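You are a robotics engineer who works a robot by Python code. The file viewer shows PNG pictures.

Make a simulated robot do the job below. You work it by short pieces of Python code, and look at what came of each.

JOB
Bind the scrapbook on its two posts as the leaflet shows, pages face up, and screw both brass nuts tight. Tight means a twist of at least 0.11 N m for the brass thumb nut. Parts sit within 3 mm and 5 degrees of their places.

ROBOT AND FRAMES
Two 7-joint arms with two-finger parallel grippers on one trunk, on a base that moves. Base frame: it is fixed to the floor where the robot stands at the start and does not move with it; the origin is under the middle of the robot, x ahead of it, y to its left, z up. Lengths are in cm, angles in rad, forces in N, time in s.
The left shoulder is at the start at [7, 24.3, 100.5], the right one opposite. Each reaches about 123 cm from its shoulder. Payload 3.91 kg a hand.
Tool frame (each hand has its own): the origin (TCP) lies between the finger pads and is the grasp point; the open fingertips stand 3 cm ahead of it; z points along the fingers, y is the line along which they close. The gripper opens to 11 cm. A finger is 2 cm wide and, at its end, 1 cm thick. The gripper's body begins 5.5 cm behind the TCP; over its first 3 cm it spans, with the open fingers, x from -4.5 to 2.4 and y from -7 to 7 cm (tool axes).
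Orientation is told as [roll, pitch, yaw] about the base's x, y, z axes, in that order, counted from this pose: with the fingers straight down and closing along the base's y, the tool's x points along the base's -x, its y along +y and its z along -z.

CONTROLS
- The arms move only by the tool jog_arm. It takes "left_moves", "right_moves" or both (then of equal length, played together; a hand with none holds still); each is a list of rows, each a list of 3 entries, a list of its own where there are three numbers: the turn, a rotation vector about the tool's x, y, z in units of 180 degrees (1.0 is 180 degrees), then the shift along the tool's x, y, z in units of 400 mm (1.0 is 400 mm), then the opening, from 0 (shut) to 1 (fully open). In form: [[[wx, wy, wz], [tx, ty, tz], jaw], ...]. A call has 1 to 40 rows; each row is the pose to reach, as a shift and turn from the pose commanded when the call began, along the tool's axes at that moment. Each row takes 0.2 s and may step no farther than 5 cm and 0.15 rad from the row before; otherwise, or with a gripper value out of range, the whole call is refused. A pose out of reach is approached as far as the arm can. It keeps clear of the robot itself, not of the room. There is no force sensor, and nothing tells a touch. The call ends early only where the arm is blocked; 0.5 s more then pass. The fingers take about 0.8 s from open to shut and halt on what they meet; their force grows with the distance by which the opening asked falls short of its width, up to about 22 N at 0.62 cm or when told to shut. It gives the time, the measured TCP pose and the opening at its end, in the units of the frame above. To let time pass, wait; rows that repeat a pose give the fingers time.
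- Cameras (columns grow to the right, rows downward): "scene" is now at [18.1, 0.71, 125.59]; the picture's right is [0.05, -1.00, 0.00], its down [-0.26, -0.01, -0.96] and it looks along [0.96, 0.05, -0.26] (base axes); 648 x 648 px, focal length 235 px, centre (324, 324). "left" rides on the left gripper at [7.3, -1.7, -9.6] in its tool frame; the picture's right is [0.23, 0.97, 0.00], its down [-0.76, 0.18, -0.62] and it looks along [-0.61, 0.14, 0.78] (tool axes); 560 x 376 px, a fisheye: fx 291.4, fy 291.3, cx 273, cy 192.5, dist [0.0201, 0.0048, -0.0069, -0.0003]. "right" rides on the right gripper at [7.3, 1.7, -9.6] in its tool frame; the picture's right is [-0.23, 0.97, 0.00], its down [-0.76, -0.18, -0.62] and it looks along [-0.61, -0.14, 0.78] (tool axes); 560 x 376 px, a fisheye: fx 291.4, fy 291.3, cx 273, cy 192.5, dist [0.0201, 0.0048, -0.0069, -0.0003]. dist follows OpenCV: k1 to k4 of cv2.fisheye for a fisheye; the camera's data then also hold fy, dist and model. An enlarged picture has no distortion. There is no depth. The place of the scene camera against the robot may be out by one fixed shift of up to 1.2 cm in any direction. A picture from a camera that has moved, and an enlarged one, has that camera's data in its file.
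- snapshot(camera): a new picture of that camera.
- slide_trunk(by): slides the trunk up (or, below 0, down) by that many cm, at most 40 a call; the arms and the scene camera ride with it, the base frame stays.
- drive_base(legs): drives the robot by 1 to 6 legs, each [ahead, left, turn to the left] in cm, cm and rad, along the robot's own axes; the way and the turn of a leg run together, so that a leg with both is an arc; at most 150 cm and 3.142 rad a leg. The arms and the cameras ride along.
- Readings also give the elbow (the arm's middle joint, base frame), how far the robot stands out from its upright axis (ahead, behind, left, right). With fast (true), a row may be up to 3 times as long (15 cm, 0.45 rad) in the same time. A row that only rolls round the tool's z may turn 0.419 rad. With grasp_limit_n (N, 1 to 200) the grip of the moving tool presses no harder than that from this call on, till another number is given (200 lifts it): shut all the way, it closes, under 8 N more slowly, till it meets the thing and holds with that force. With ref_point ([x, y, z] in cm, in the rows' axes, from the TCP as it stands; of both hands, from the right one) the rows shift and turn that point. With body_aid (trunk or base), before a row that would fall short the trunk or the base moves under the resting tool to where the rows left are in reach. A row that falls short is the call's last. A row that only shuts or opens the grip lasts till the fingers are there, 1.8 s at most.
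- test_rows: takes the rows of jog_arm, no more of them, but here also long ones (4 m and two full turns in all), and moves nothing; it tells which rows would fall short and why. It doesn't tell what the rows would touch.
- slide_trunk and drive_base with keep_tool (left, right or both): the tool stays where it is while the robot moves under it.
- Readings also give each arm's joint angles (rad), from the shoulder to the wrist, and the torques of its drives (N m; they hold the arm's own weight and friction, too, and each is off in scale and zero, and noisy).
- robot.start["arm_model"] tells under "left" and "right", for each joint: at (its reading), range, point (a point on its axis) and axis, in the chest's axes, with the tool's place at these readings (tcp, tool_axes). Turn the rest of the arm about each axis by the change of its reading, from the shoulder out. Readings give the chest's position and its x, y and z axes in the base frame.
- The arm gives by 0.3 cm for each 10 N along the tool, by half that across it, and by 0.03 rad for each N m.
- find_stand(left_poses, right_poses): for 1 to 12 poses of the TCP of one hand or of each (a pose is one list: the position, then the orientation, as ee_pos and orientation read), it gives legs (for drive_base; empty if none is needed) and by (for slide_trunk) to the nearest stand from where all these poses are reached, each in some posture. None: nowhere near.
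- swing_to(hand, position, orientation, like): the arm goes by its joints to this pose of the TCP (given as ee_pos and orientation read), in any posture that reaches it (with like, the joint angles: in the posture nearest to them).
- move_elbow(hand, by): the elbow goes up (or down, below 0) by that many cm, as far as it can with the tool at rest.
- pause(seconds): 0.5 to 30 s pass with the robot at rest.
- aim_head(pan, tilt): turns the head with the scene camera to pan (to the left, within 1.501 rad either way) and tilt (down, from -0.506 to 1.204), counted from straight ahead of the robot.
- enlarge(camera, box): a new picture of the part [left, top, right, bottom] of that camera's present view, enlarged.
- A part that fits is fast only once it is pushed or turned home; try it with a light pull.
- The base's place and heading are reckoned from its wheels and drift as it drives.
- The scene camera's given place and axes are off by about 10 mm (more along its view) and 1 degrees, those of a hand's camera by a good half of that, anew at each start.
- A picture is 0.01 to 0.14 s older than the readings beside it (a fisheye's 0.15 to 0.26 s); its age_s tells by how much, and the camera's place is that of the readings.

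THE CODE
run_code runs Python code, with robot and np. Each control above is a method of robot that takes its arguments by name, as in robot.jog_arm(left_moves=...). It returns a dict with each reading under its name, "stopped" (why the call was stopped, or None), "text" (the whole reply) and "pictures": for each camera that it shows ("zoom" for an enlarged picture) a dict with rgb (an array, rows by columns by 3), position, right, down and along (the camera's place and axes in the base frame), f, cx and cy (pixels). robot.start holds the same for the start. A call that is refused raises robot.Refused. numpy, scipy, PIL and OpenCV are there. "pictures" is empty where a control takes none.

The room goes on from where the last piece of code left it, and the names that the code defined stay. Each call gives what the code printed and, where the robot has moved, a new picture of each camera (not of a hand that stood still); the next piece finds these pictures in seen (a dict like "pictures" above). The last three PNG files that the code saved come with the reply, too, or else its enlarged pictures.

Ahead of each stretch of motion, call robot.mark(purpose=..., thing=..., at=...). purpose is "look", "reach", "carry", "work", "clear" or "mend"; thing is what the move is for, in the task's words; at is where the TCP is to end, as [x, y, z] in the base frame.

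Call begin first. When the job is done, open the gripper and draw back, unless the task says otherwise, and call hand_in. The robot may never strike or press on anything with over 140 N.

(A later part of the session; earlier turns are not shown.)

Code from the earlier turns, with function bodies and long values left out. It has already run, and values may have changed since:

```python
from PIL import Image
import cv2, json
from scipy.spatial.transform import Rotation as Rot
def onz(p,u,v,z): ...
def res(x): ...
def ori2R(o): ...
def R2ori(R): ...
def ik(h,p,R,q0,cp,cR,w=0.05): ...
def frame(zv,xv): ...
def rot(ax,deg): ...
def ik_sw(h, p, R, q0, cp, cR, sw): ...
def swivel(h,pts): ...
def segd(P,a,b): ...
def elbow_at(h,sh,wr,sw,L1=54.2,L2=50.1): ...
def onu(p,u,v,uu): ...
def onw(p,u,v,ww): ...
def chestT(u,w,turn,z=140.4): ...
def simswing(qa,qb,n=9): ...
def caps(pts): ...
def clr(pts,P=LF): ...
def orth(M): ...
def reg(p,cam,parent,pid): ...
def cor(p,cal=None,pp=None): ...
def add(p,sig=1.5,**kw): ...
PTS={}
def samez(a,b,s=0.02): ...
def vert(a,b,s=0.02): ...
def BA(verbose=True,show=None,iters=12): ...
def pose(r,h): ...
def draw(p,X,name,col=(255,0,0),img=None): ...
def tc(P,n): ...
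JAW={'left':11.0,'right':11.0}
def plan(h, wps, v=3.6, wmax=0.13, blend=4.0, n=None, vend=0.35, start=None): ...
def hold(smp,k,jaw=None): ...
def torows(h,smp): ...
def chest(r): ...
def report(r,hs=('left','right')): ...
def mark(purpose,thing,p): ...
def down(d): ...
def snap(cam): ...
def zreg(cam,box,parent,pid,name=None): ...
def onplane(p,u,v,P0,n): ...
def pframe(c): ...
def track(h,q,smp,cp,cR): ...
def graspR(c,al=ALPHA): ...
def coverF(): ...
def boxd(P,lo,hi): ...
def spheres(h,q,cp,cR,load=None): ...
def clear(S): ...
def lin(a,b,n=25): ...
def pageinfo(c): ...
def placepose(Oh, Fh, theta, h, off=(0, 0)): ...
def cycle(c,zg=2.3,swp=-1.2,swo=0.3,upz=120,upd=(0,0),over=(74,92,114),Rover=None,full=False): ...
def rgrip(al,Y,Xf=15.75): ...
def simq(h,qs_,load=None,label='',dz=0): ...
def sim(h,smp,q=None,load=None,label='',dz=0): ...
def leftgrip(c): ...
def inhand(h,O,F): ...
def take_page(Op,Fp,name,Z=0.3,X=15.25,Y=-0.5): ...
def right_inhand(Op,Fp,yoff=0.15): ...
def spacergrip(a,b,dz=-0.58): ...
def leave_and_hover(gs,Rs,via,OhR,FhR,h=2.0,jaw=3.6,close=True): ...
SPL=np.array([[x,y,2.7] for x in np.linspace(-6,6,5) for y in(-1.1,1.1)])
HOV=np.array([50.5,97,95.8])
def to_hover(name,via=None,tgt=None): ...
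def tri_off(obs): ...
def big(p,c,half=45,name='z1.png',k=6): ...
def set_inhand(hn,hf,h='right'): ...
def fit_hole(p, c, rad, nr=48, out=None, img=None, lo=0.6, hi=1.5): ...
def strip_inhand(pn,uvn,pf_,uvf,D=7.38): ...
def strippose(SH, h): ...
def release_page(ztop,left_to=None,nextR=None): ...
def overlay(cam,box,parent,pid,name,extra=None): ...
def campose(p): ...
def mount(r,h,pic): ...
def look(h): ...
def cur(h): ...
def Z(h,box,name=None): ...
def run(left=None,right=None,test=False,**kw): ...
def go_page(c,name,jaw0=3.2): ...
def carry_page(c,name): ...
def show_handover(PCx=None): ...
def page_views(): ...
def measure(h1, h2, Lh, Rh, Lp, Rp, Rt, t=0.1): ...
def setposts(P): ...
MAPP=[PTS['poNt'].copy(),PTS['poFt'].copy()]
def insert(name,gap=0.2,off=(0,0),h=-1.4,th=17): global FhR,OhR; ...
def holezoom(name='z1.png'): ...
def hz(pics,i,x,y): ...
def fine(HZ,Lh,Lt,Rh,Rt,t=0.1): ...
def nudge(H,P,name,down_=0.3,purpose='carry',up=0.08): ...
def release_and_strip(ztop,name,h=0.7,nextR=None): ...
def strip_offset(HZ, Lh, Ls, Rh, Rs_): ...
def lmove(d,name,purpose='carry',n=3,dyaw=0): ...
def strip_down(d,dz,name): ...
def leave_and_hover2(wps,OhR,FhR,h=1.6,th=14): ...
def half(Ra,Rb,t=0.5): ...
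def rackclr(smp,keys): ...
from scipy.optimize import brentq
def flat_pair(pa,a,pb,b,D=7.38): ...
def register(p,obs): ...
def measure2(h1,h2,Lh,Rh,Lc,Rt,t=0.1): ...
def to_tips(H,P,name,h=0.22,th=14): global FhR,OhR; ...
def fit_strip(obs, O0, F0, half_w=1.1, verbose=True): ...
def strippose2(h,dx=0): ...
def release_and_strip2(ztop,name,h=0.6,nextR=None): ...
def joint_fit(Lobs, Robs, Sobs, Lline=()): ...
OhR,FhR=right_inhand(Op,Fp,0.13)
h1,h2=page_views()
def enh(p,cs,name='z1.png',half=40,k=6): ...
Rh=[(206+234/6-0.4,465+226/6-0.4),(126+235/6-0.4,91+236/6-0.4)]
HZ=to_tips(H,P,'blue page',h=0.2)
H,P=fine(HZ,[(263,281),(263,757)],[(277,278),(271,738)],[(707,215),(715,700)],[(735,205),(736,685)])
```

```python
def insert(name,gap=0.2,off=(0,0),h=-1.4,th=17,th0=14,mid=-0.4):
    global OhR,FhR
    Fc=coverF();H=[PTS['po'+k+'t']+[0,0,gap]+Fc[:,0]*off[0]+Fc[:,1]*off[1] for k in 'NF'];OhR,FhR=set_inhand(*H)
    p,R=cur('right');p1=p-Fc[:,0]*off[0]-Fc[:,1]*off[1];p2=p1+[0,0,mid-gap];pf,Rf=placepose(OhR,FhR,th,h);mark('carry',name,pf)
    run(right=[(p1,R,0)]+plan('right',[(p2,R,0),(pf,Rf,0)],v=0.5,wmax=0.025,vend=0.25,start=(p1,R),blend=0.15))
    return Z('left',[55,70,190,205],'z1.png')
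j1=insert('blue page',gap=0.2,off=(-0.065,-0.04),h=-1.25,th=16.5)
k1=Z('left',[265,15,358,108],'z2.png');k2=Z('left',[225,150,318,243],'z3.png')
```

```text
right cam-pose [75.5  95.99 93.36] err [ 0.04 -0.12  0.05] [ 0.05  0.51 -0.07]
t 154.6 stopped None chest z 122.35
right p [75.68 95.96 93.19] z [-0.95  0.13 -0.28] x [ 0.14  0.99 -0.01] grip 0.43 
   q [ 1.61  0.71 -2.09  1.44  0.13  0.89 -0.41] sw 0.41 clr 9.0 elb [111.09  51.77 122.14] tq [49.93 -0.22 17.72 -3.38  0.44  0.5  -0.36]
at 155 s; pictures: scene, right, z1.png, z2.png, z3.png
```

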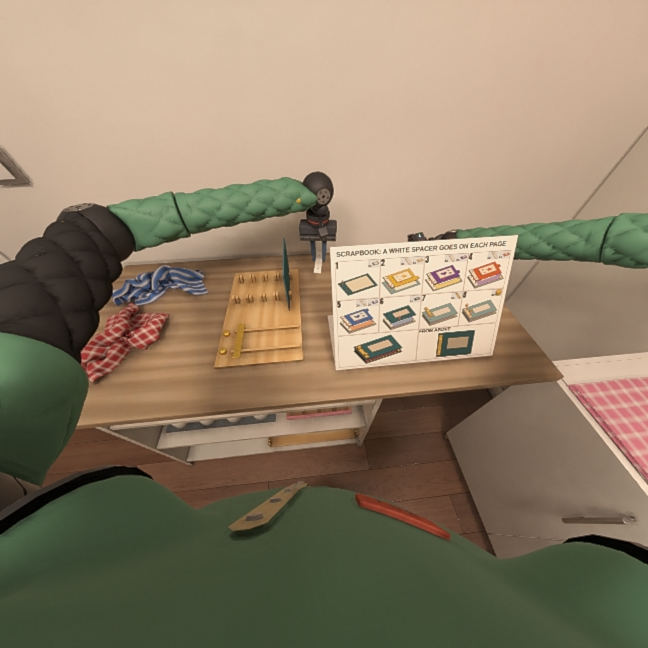

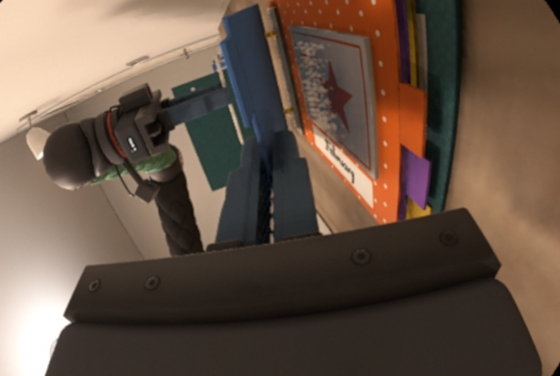

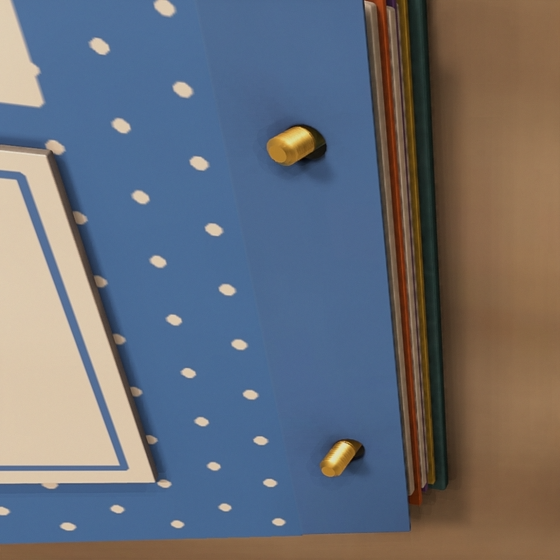

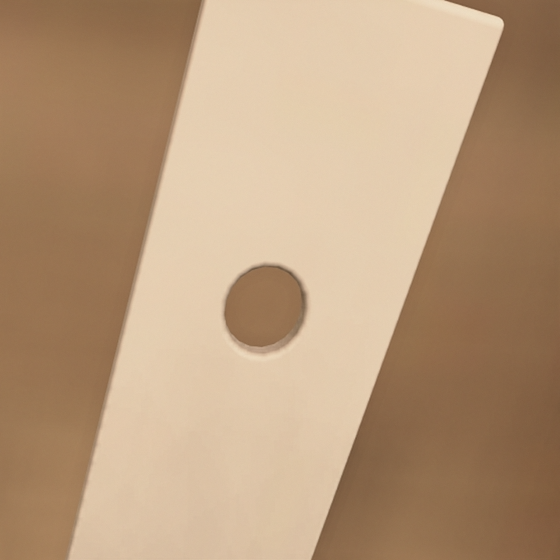

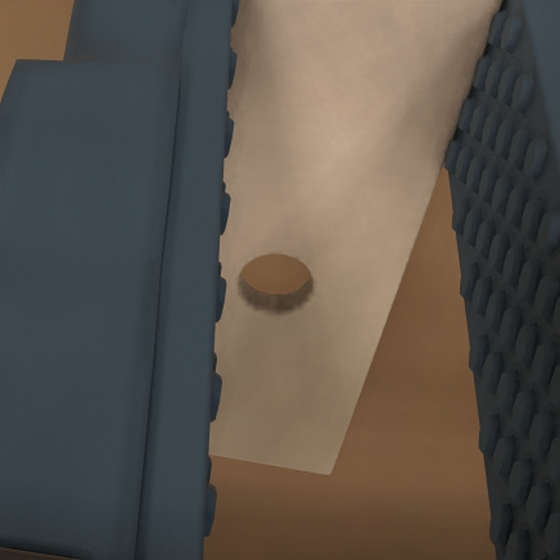

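```python
SH=strip_inhand(k1,(264.5,306),k2,(276,274));print(SH)
Fs0=np.array([[0,-1,0],[-1,0,0],[0,0,-1.]]).T
OS,FS=fit_strip([(k1,(264.5,306),(0,-3.69,0)),(k2,(276,274),(0,3.69,0)),(k1,(504,21),(-1.1,-6,0.15)),(k2,(332,475),(-1.1,6,0.15))],(SH[0]+SH[1])/2,Fs0)
setposts(MAPP);r=release_and_strip(88.05,'blue page',h=0.55);HZ=holezoom();b=Z('right',[272,145,372,245],'z2.png')
```

```text
[array([4.95, 0.03, 2.72]), array([-2.43, -0.05,  2.72])]
dx [-0.03  0.01  0.1 ] [ 0.43 -0.26  0.51] res [-1.08  0.67  0.8  -1.69  0.61 -0.19 -0.41  1.3 ]
opening 6.287185759464192
 right 23 [leaf,wall,shelf,rack,table] [ 4.58  6.98 10.74 31.7   2.24]   sw 0.05 lim 0.46 q [ 1.43  0.8  -1.61  1.31 -0.01  1.26 -1.74]
 left 17 [leaf,wall,shelf,rack,table] [14.89  6.15 73.4   3.08  3.93] load [25.01  5.42 85.5   8.31  4.73] sw -0.09 lim 0.44 q [ 1.41  0.4  -1.51  1.42 -1.72  1.54 -2.05]
left cam-pose [61.78 99.75 93.38] err [ 0.26 -0.13  0.05] [ 0.52 -0.19 -0.06]
right cam-pose [ 82.95  95.82 108.  ] err [-0.05 -0.18 -0.1 ] [-0.01  0.14 -0.13]
t 160.8 stopped None chest z 122.12
left p [61.78 99.54 93.37] z [-0.    0.01 -1.  ] x [-0.13 -0.99 -0.01] grip 2.06 
   q [ 1.43  0.41 -1.52  1.47 -1.72  1.54 -2.01] sw -0.08 clr 20.7 elb [ 15.33  79.59 115.1 ] tq [40.24 -4.18 25.3  -5.77  0.22 -0.39  0.22]
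right p [ 83.1   96.02 107.97] z [-1.  0.  0.] x [0. 0. 1.] grip 3.02 
   q [ 1.44  0.82 -1.61  1.35 -0.01  1.24 -1.74] sw 0.05 clr 14.3 elb [114.52  47.21 116.62] tq [47.93  4.05 19.5  -0.32  0.85  0.28 -0.36]
at 161 s; pictures: scene, right, left, z1.png, z2.png
```

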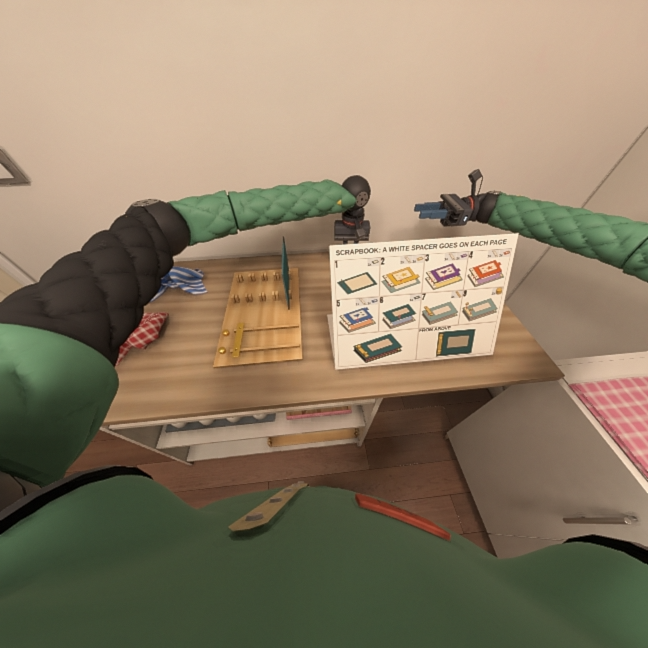

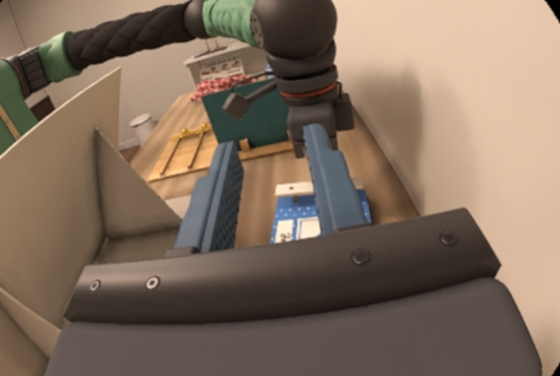

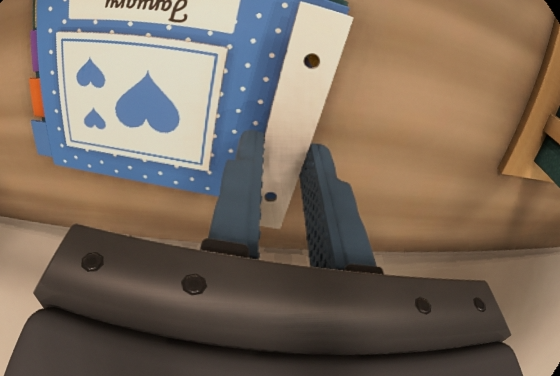

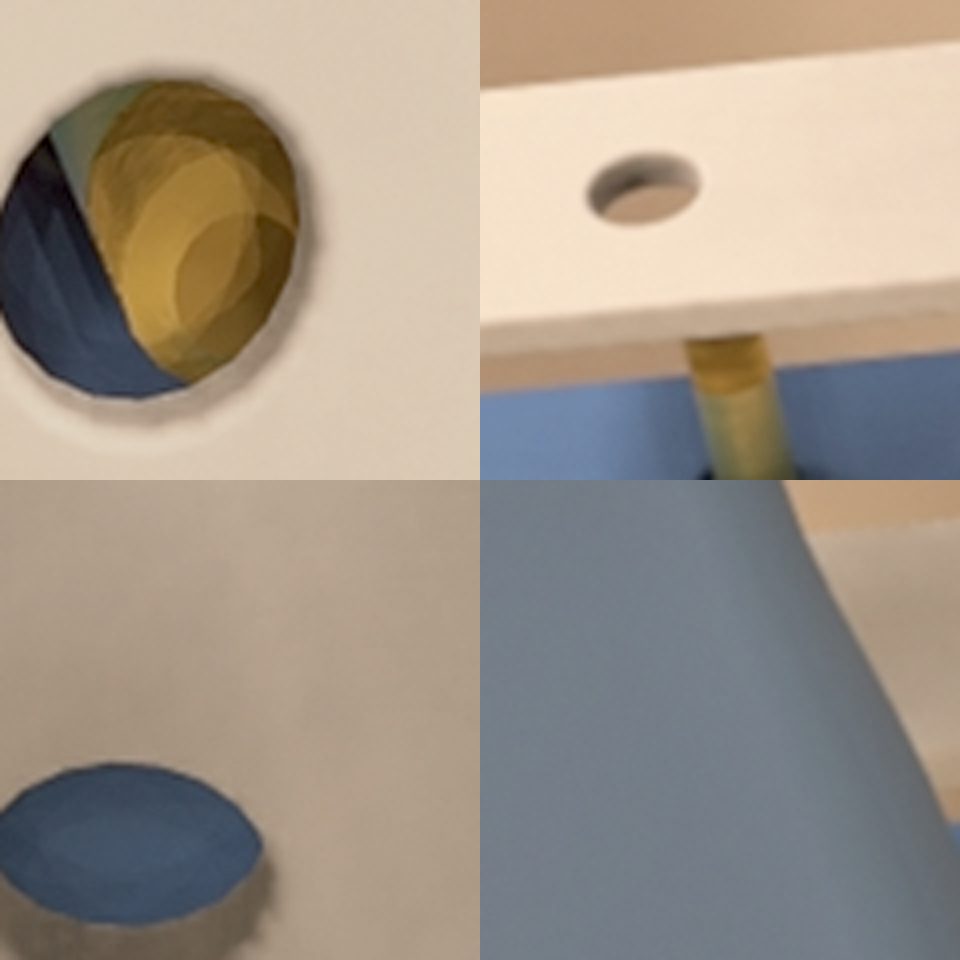

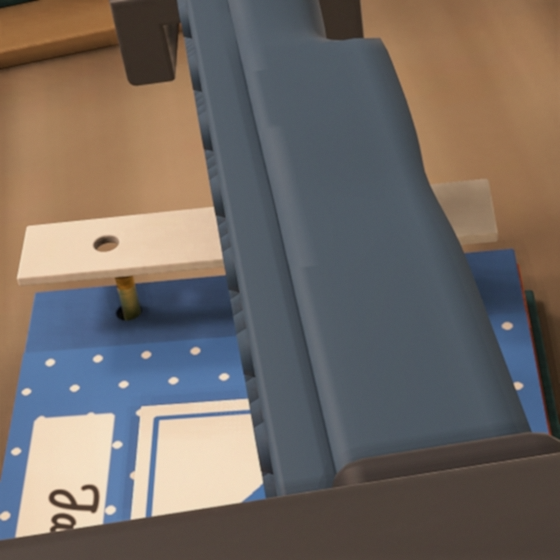

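```python
def torows(h,smp):
    p0,R0=cur(h);js=[s[2] for s in smp];out=[];last=LASTJ.get(h,js[0])
    for i,j in enumerate(js):
        k=i
        while k+1<len(js) and abs(js[k+1]-js[k])>1e-9 and (js[k+1]-js[k])*(j-last)>=0: k+=1
        if abs(j-last)>=0.4 or j==0: last=js[k] if abs(js[k]-j)<0.4 else j
        out.append(last)
    PEND[h]=last
    return [[(Rot.from_matrix(R0.T@R).as_rotvec()/np.pi).tolist(),(R0.T@(p-p0)/40).tolist(),float(np.clip(j/11.0,0,1))] for (p,R,_),j in zip(smp,out)]
LASTJ=dict(JAW);PEND={}
_run=run
def run(left=None,right=None,test=False,**kw):
    PEND.clear();r=_run(left,right,test,**kw)
    if not test: LASTJ.update(PEND);JAW.update(PEND)
    return r
d=strip_offset(HZ,(148,238),(243,277),(643,188),(705,272))
r=lmove([d[0],d[1],d[2]+0.15+0.28],'white spacer');HZ=holezoom()
```

```text
hole [61.18 94.75 90.7 ] [0.12 0.12] shoulder [60.84 94.97 89.89] [0.12 0.12] move [-0.34  0.22 -0.81]
left cam-pose [61.36 99.84 92.96] err [-0.07 -0.13 -0.04] [0.08 0.04 0.04]
t 161.8 stopped None chest z 122.12
left p [61.35 99.71 93.08] z [-0.    0.01 -1.  ] x [-0.13 -0.99 -0.01] grip 2.06 
   q [ 1.42  0.42 -1.52  1.46 -1.72  1.53 -2.02] sw -0.08 clr 21.0 elb [ 14.95  79.49 114.81] tq [40.07 -5.78 25.09 -5.55  0.03 -0.46  0.46]
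at 162 s; pictures: scene, left, z1.png
```

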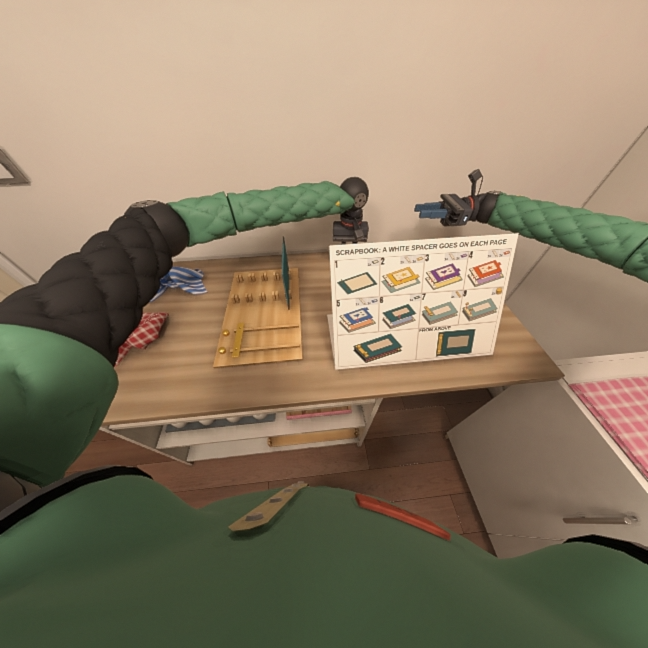

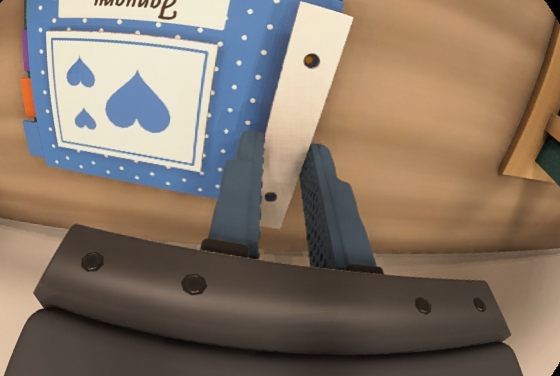

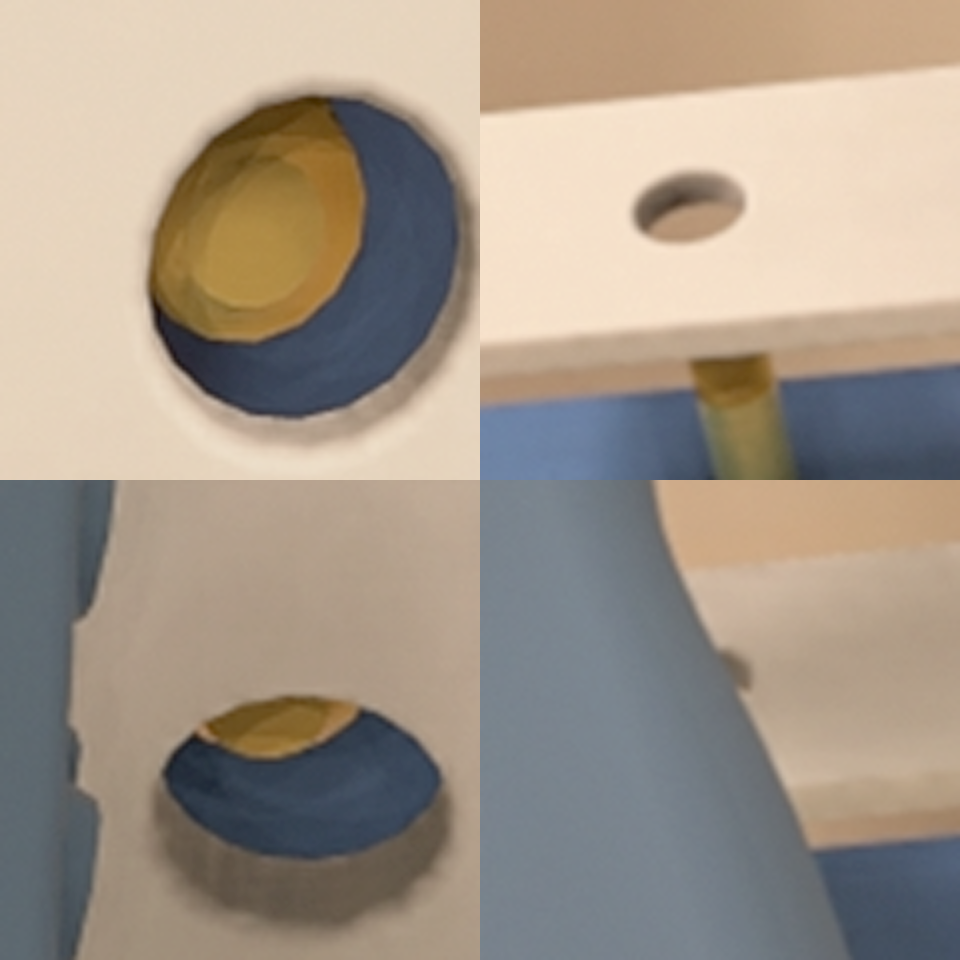

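```python
def two_hole(HZ,Lh,Lt,zh=None):
    pl,Rl=cur('left');zh=(pl+Rl@SH[0])[2] if zh is None else zh;Fc=coverF()
    Hh=[onz(cor(hz(HZ,2*i,*Lh[i])[0]),*hz(HZ,2*i,*Lh[i])[1:],zh) for i in(0,1)]
    def T_(g): return [onz(cor(hz(HZ,2*i,*Lt[i])[0]),*hz(HZ,2*i,*Lt[i])[1:],zh-g) for i in(0,1)]
    g=brentq(lambda g:np.linalg.norm(np.subtract(*T_(g)))-np.linalg.norm(np.subtract(*Hh)),-1,2);Tt=T_(g)
    o=[Fc.T@(Tt[i]-Hh[i]) for i in(0,1)];print('gap %.2f'%g,'move XYZ',o[0].round(3),o[1].round(3),'yaw deg %.2f'%np.degrees(-(o[1][0]-o[0][0])/7.38));return Fc@(o[0]+o[1])/2,g
d,g=two_hole(HZ,[(305,256),(302,777)],[(262,234),(270,712)])
d2=strip_offset(HZ,(305,256),(252,218),(689,206),(708,280))
```

```text
gap 0.25 move XYZ [ 0.06  0.03 -0.25] [ 0.07  0.03 -0.25] yaw deg -0.11
hole [60.74 94.9  90.17] [0.07 0.07] shoulder [60.81 94.92 89.8 ] [0.07 0.07] move [ 0.07  0.02 -0.37]
at 162 s; pictures: none, as the robot has not moved
```

```python
r=strip_down([0.07,0.02],-1.55,'white spacer')
```

```text
left cam-pose [61.43 99.89 91.68] err [0.   0.03 0.27] [ 0.01  0.01 -0.  ]
t 163.1 stopped None chest z 122.12
left p [61.22 99.73 91.67] z [ 0.    0.01 -1.  ] x [-0.13 -0.99 -0.01] grip 2.13 
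   q [ 1.41  0.41 -1.53  1.46 -1.73  1.52 -2.02] sw -0.08 clr 20.9 elb [ 15.16  79.39 114.23] tq [36.52 -3.17 21.15 -5.22 -0.04 -0.23  0.23]
at 163 s; pictures: scene, left, z1.png
```

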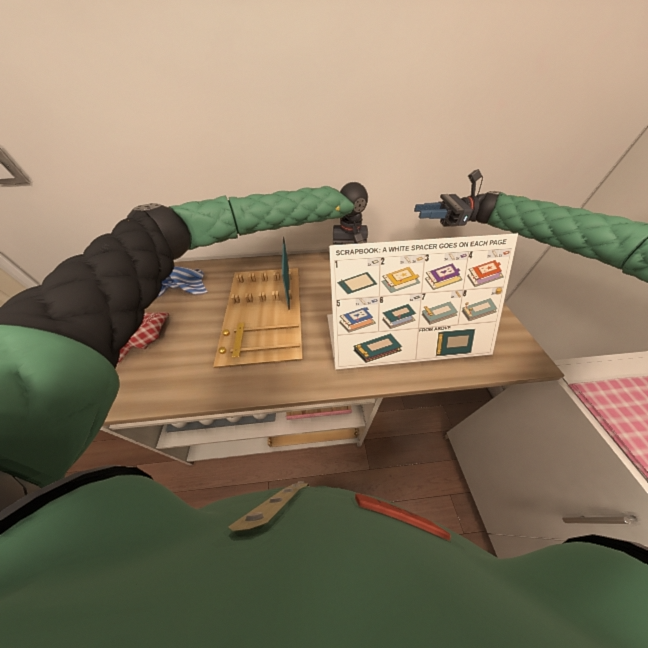

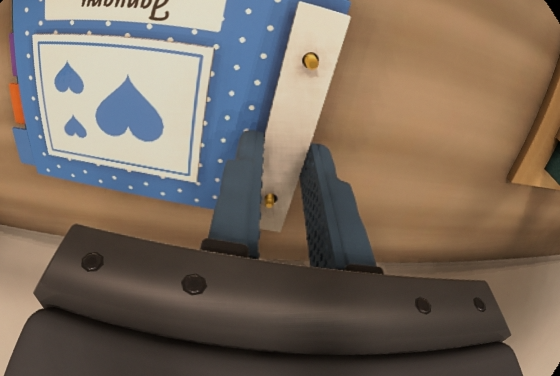

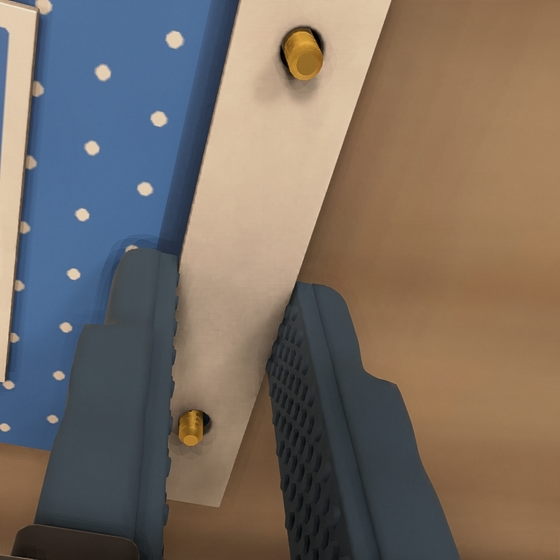

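```python
b=Z('right',[272,145,372,245],'z2.png');a=Z('left',[265,15,358,108]);c=Z('left',[225,150,318,243]);Image.fromarray(np.hstack([a['rgb'],c['rgb']])).save('z1.png')
Image.fromarray(cv2.resize(b['rgb'][200:380,0:240],None,fx=4,fy=4,interpolation=cv2.INTER_CUBIC)).save('z3.png')
```

```text
at 163 s; pictures: z2.png, z1.png, z3.png
```

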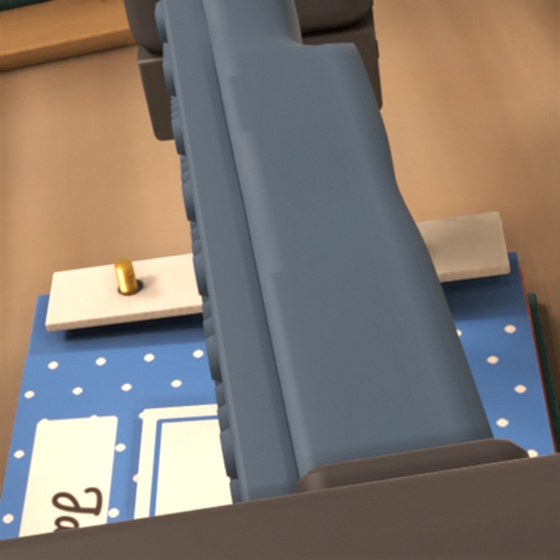

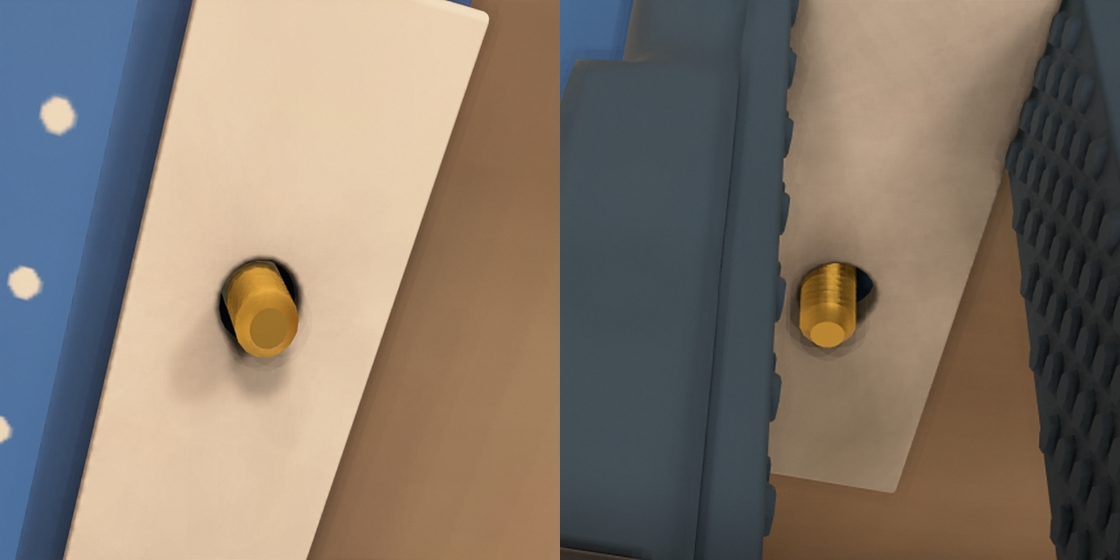

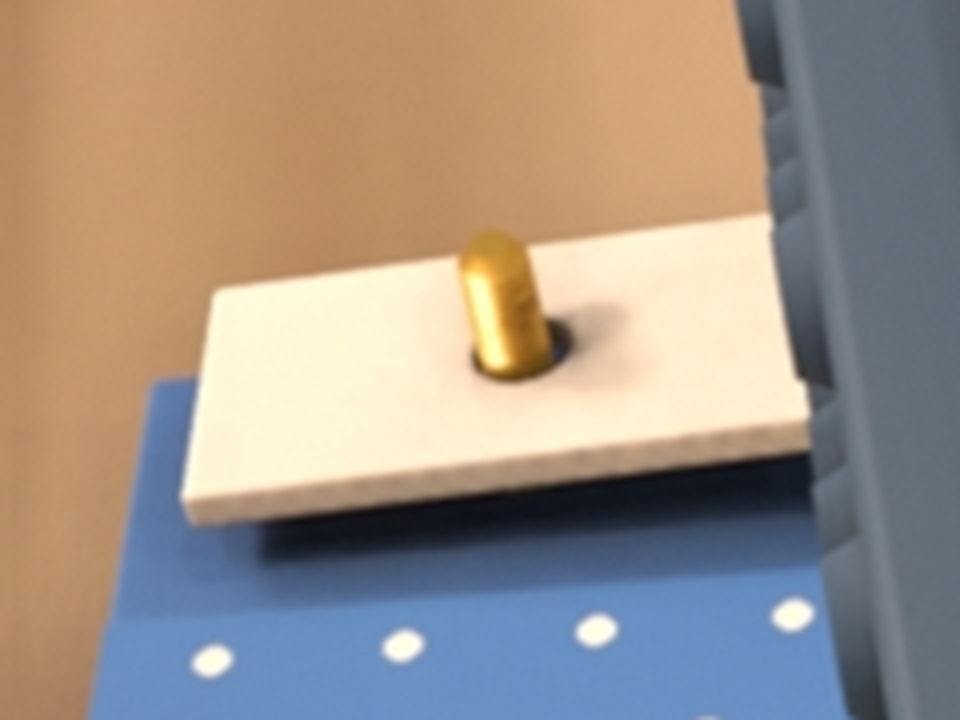

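```python
r=go_page('G','green front cover');k2=Z('right',[272,145,372,245],'z1.png');Z('left',[0,40,130,190],'z2.png');
```

```text
left 15 [leaf,wall,shelf,rack,table] [10.47  6.2  72.18 -1.5   2.28]   sw -0.08 lim 0.32 q [ 1.46  0.85 -1.45  1.93 -1.63  1.63 -1.86]
left cam-pose [ 39.94  89.78 101.99] err [-0.08  0.17 -0.11] [-0.23 -0.16  0.15]
t 167.0 stopped None chest z 122.25
left p [ 39.97  89.59 102.05] z [ 0. -0. -1.] x [ 0.01 -1.    0.  ] grip 0.35 
   q [ 1.46  0.85 -1.44  1.95 -1.63  1.64 -1.83] sw -0.09 clr 21.5 elb [ -7.05  71.64 118.53] tq [32.21 -2.6  23.7  -4.93  0.32 -0.31  0.01]
at 167 s; pictures: scene, right, left, z1.png, z2.png
```

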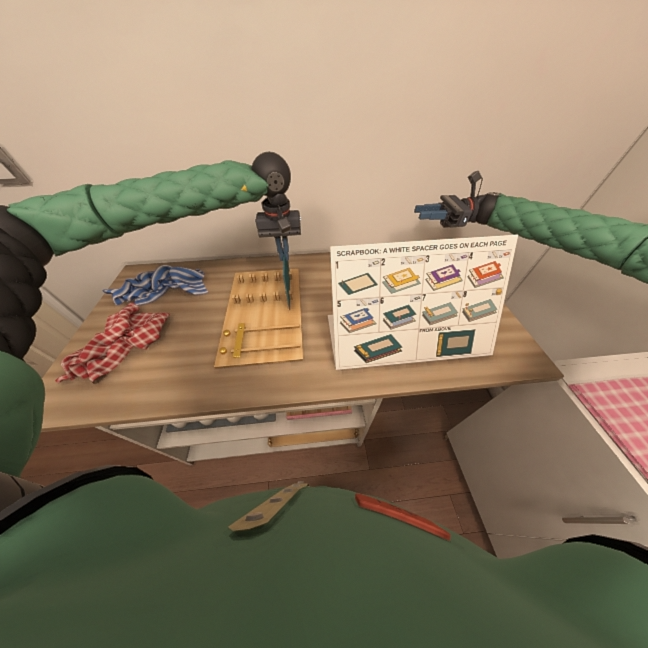

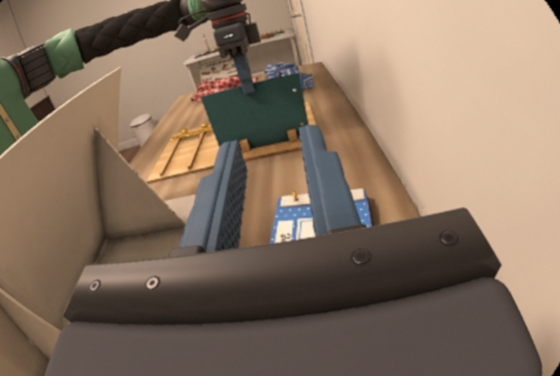

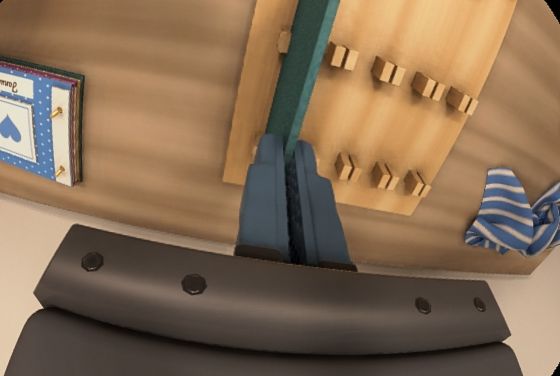

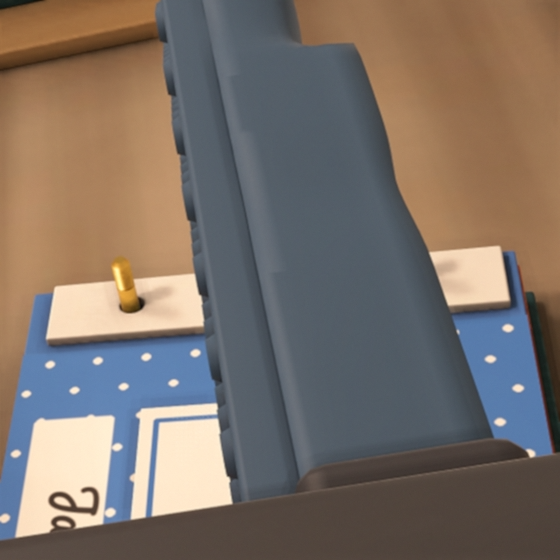

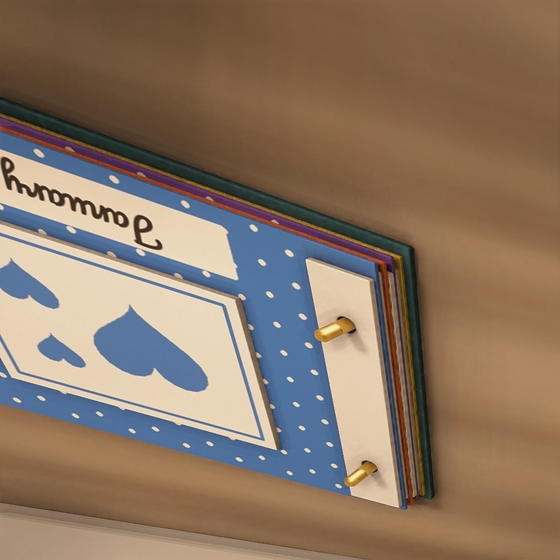

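```python
PCG=np.array([[-1.25,-6.9,0],[-1.25,6.9,0],[17.8,6.9,0],[17.8,-6.9,0],[0,3.69,0],[0,-3.69,0]])
OhL,FhL=carry_page('G','green front cover');Op,Fp,e1,e2=show_handover(PCG)
```

```text
left 18 [leaf,wall,shelf,rack,table] [10.93  8.38 61.46 -0.89 13.81] load [10.19 11.46 65.17  0.    2.62] sw -0.09 lim 0.26 q [ 1.65  0.34 -1.42  1.44 -1.52  1.75 -0.25]
left cam-pose [ 65.69  95.55 116.99] err [-0.09 -0.45 -0.09] [0.01 0.26 0.12]
t 171.1 stopped None chest z 122.42
left p [ 65.98  95.54 116.97] z [-0. -0. -1.] x [ 1. -0. -0.] grip 0.35 
   q [ 1.66  0.35 -1.42  1.48 -1.51  1.76 -0.22] sw -0.09 clr 27.1 elb [ 18.86  80.31 127.47] tq [40.06 -3.27 25.31 -6.82  0.07 -0.33  0.27]
at 171 s; pictures: scene, right, left, z1.png, z2.png
```

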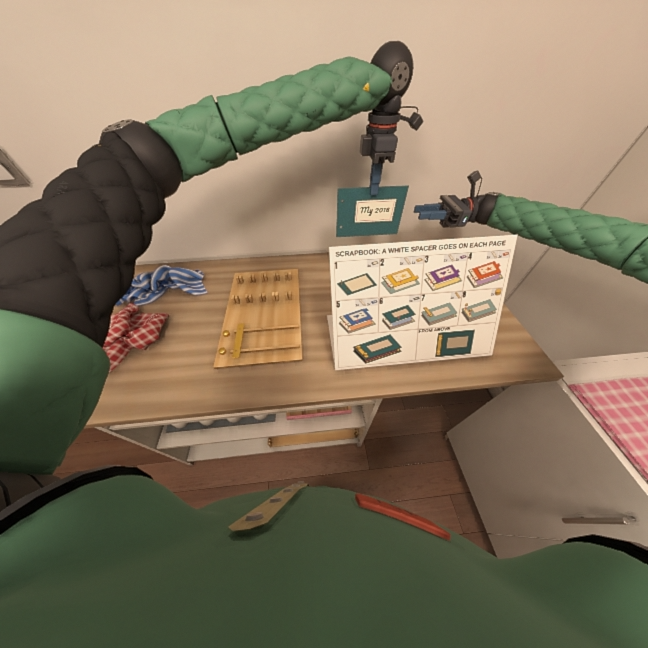

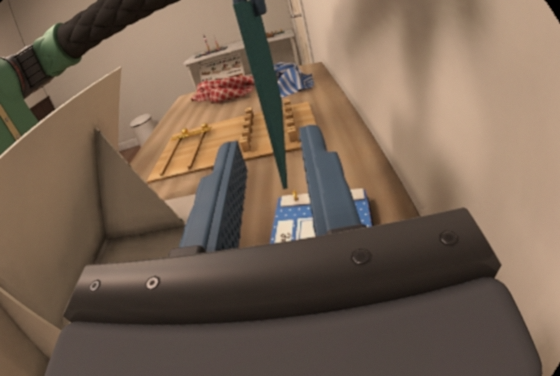

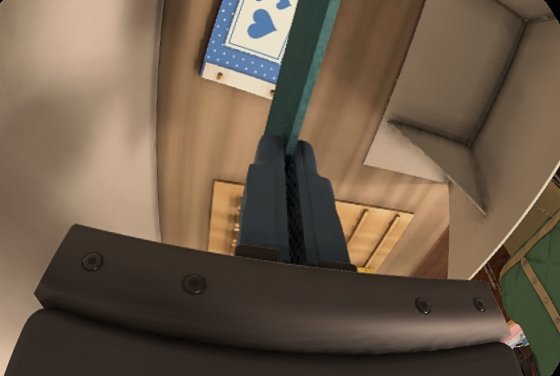

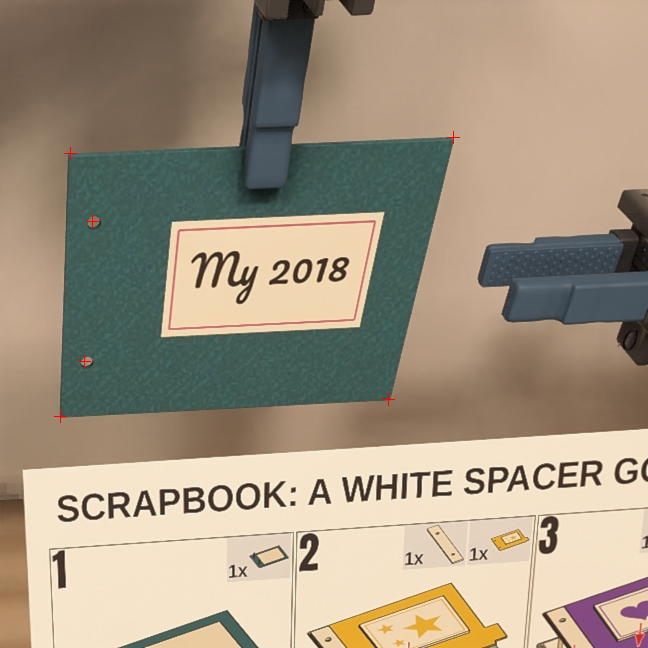

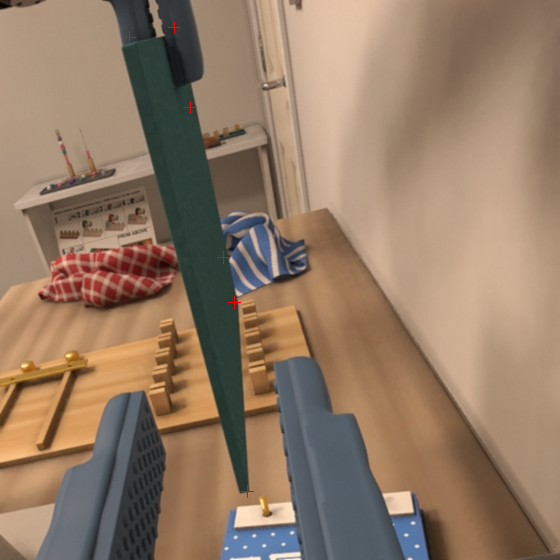

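```python
r=take_page(Op,Fp,'green front cover',Z=0.03,X=17.3)
assert 0.2<r['right_grip_width']<0.5
pl,Rl=cur('left');Op=pl+Rl@OhL;Fp=Rl@FhL;OhR,FhR=right_inhand(Op,Fp,0.0);print(OhR)
gs,Rs=spacergrip('brn','brf',dz=-0.5);gs+=[-0.25,0.3,0]
sL,sR,pf=leave_and_hover2([([48,91,117],half(cur('left')[1],Rs),3),([28,73,106],Rs,3.6),(gs+[0,0,5],Rs,3.6),(gs,Rs,3.6)],OhR,FhR,h=1.5,th=10.5)
n=max(len(sL),len(sR));sL=hold(hold(sL,n-len(sL)),1,jaw=0.0)
mark('carry','green front cover',pf);r=run(sL,sR)
```

```text
right cam-pose [ 74.82  95.58 108.29] err [-0.    0.05  0.03] [ 0.28 -0.24  0.14]
t 173.3 stopped None chest z 122.39
right p [ 74.98  95.74 108.16] z [-1. -0. -0.] x [-0. -0.  1.] grip 0.35 
   q [ 1.43  0.77 -1.6   1.44 -0.02  1.11 -1.74] sw 0.03 clr 9.3 elb [112.9   49.34 116.25] tq [47.49  4.75 19.25 -0.28  0.54  0.06 -0.36]
[ 0.42  0.   17.24]
 left 22 [leaf,wall,shelf,rack,table] [10.81  8.88 61.04  5.08  1.22]   sw 0.02 lim 0.10 q [ 1.23  1.23 -1.52  2.39 -1.84  1.47 -1.75]
 right 23 [leaf,wall,shelf,rack,table] [ 5.    6.81 12.1  31.82  2.92] load [20.98  5.86 65.83 16.    5.44] sw 0.40 lim 0.50 q [ 1.58  0.73 -2.06  1.38  0.19  0.99 -0.45]
left cam-pose [26.31 70.35 90.79] err [0.01 0.59 0.16] [-0.01  0.04 -0.34]
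right cam-pose [78.26 95.97 94.76] err [0.16 0.04 0.06] [-0.07 -0.55 -0.02]
t 179.9 stopped None chest z 122.59
left p [26.32 70.15 90.74] z [-0.  0. -1.] x [ 0.01 -1.   -0.  ] grip 1.72 
   q [ 1.24  1.22 -1.51  2.4  -1.84  1.48 -1.75] sw 0.01 clr 25.9 elb [-21.86  56.81 115.71] tq [16.14  3.53 20.17 -2.69 -0.12 -0.43  0.29]
right p [78.37 95.97 94.64] z [-0.97  0.13 -0.19] x [ 0.14  0.99 -0.01] grip 0.35 
   q [ 1.58  0.74 -2.06  1.4   0.18  0.99 -0.44] sw 0.39 clr 10.9 elb [111.76  50.61 121.54] tq [50.2   1.86 17.47 -3.03  0.65  0.43 -0.35]
at 180 s; pictures: scene, right, left
```

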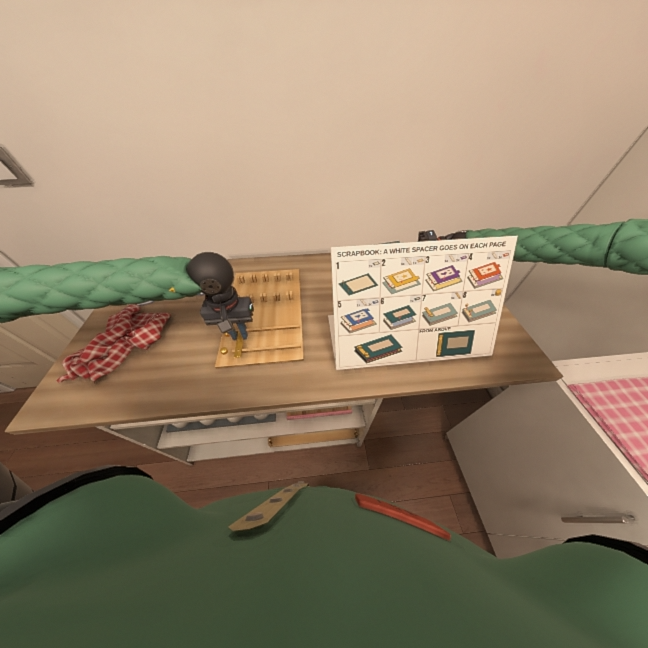

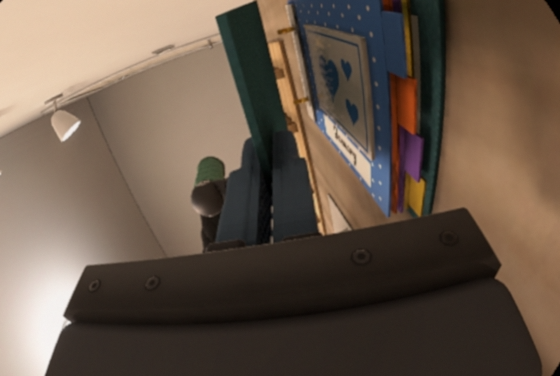

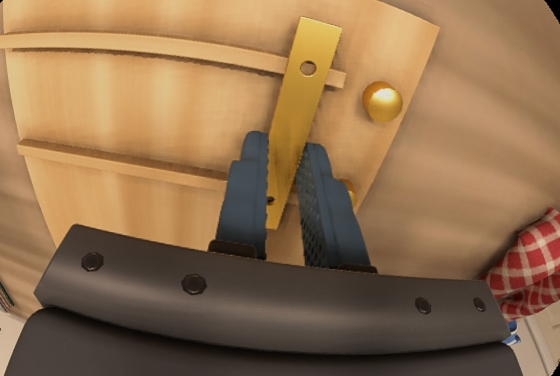

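```python
n1=Z('left',[336,55,429,148],'z3.png')
p0,R0=cur('left');Rc=down(coverF()[:,1])
smp=plan('left',[(p0+[0,0,3],R0,0),([29,73,98],R0,0),([39,88,99],Rc,0),(HOV,Rc,0)],blend=5,v=4)
sim('left',smp,load=SPL);mark('carry','brass bar',HOV);r=run(left=smp);h1,h2=page_views()
```

```text
left 14 [leaf,wall,shelf,rack,table] [10.93  8.97 80.79 -2.5   2.64] load [19.11  8.31 91.96  0.    3.44] sw -0.11 lim 0.13 q [ 1.39  0.61 -1.46  1.64 -1.72  1.59 -2.05]
left cam-pose [50.54 96.88 95.85] err [ 0.04 -0.12  0.05] [ 0.04  0.07 -0.19]
t 183.7 stopped None chest z 121.98
left p [50.38 96.75 95.9 ] z [-0.  0. -1.] x [-0.14 -0.99 -0.  ] grip 1.72 
   q [ 1.41  0.62 -1.47  1.68 -1.71  1.59 -2.03] sw -0.10 clr 21.9 elb [  3.99  76.92 115.03] tq [37.45 -3.16 26.3  -5.72  0.06 -0.31  0.38]
at 184 s; pictures: scene, left, z3.png, z1.png, z2.png
```

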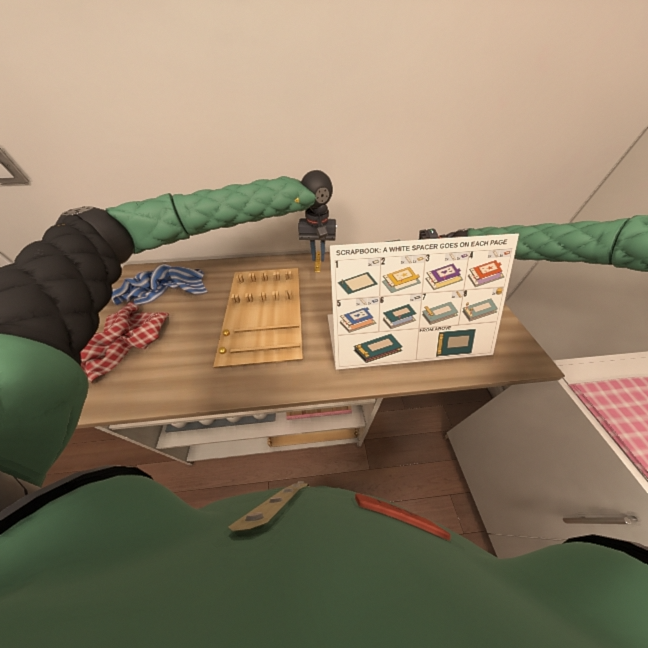

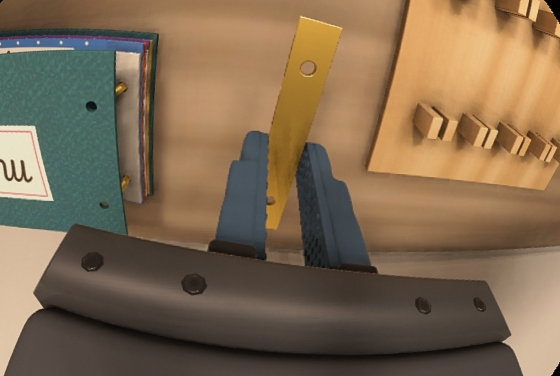

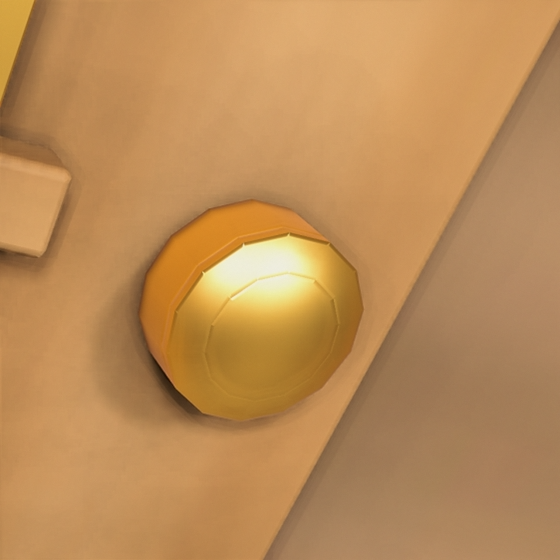

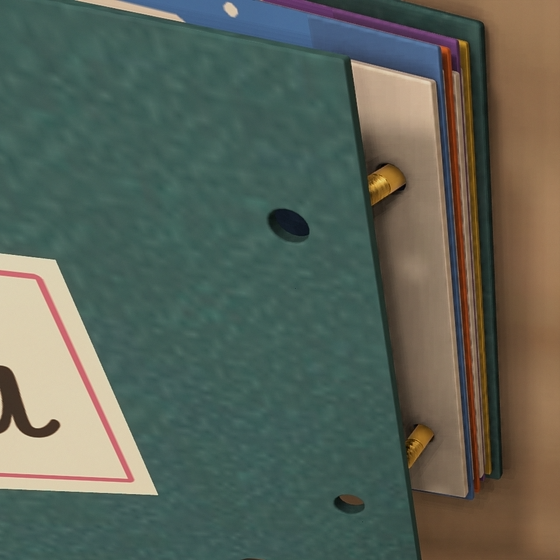

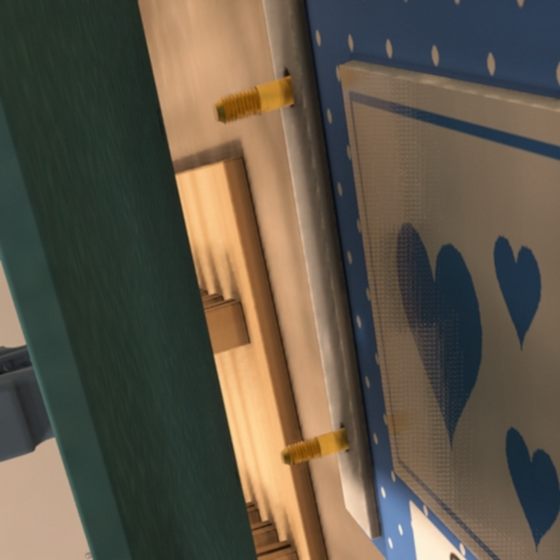

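```python
enh(h2,[(234,478),(160,126)],'z1.png')
o=[cv2.resize((255*(h1['rgb'][c[1]-40:c[1]+40,c[0]-40:c[0]+40]/255.)**0.55).astype(np.uint8),None,fx=6,fy=6,interpolation=cv2.INTER_CUBIC) for c in[(288,225),(349,504)]];Image.fromarray(np.hstack(o)).save('z2.png')
```

```text
at 184 s; pictures: z1.png, z2.png
```

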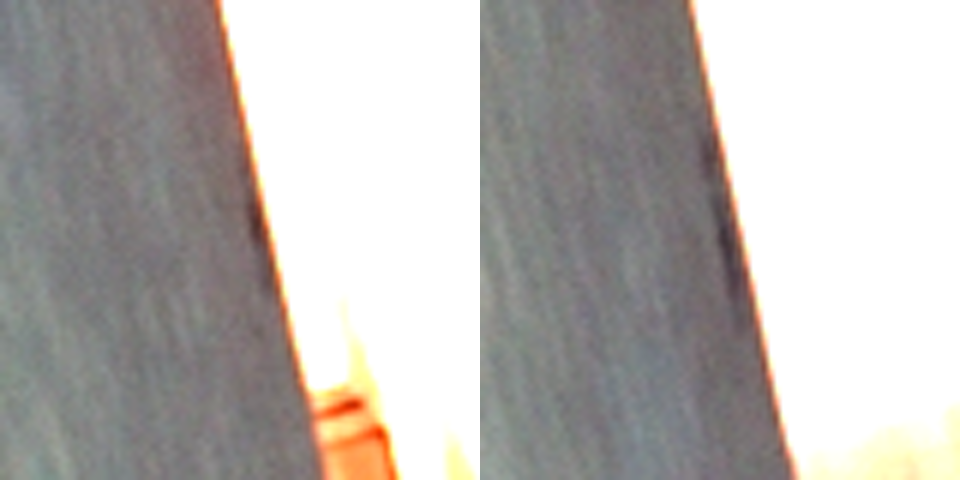

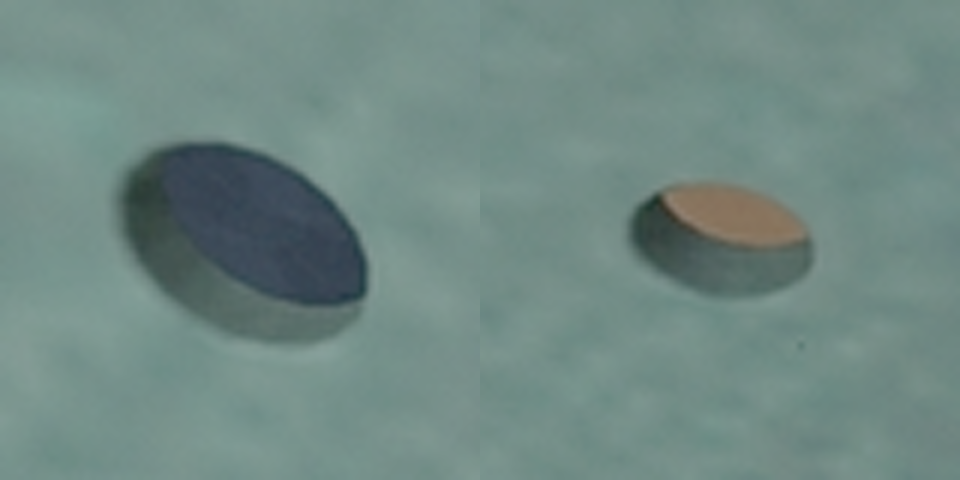

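```python
Lh=[(248+264/6-0.4,185+224/6-0.4),(309+255/6-0.4,464+215/6-0.4)];Rh=[(194+255/6-0.4,438+225/6-0.4),(120+243/6-0.4,86+222/6-0.4)]
H,P=measure2(h1,h2,Lh,Rh,[(484,21),(501,478)],[(282,457),(216,113)],t=0.2)
H2,P2=measure(h1,h2,Lh,Rh,[(393,177),(425,433)],[(343,439),(288,91)],[(282,457),(216,113)],t=0.2)
```

```text
cam shift [ 0.15  0.11 -0.  ] res [-0.37  0.21  0.32 -0.21]
  cam shift [ 0.07 -0.01  0.05] res [-0.15  0.34  0.09 -0.25]
N [61.44 95.08 91.53] [0.02 0.02] offset XYZ [0.57 0.18 1.47]
F [ 62.54 102.4   91.51] [0. 0.] offset XYZ [0.65 0.2  1.46]
N hole [61.33 95.04 91.46] [0.01 0.01] pred [61.29 95.05 91.51] | post [60.72 94.97 88.44] [0. 0.] tip [60.72 94.98 89.99] map [60.84 94.98 90.06] | off [0.6  0.07]
F hole [ 62.45 102.39  91.45] [0.02 0.02] pred [ 62.33 102.35  91.51] | post [ 61.79 102.3   88.46] [0. 0.] tip [ 61.79 102.3   90.01] map [ 61.88 102.29  90.06] | off [0.66 0.09]
spacing 7.442942106743219 7.4082720619626485
at 184 s; pictures: none, as the robot has not moved
```

```python
HZ=to_tips(H,P,'green front cover',h=0.28,th=10.5)
```

```text
right cam-pose [77.64 96.14 93.47] err [-0.3   0.12 -0.  ] [-0.15  0.27 -0.12]
t 185.4 stopped None chest z 121.98
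right p [77.74 96.09 93.45] z [-0.98  0.12 -0.18] x [ 0.13  0.99 -0.01] grip 0.35 
   q [ 1.58  0.73 -2.06  1.4   0.2   0.99 -0.46] sw 0.40 clr 10.9 elb [111.59  51.23 120.42] tq [49.7   0.45 17.   -2.56  0.63  0.5  -0.36]
at 185 s; pictures: scene, right, z1.png
```

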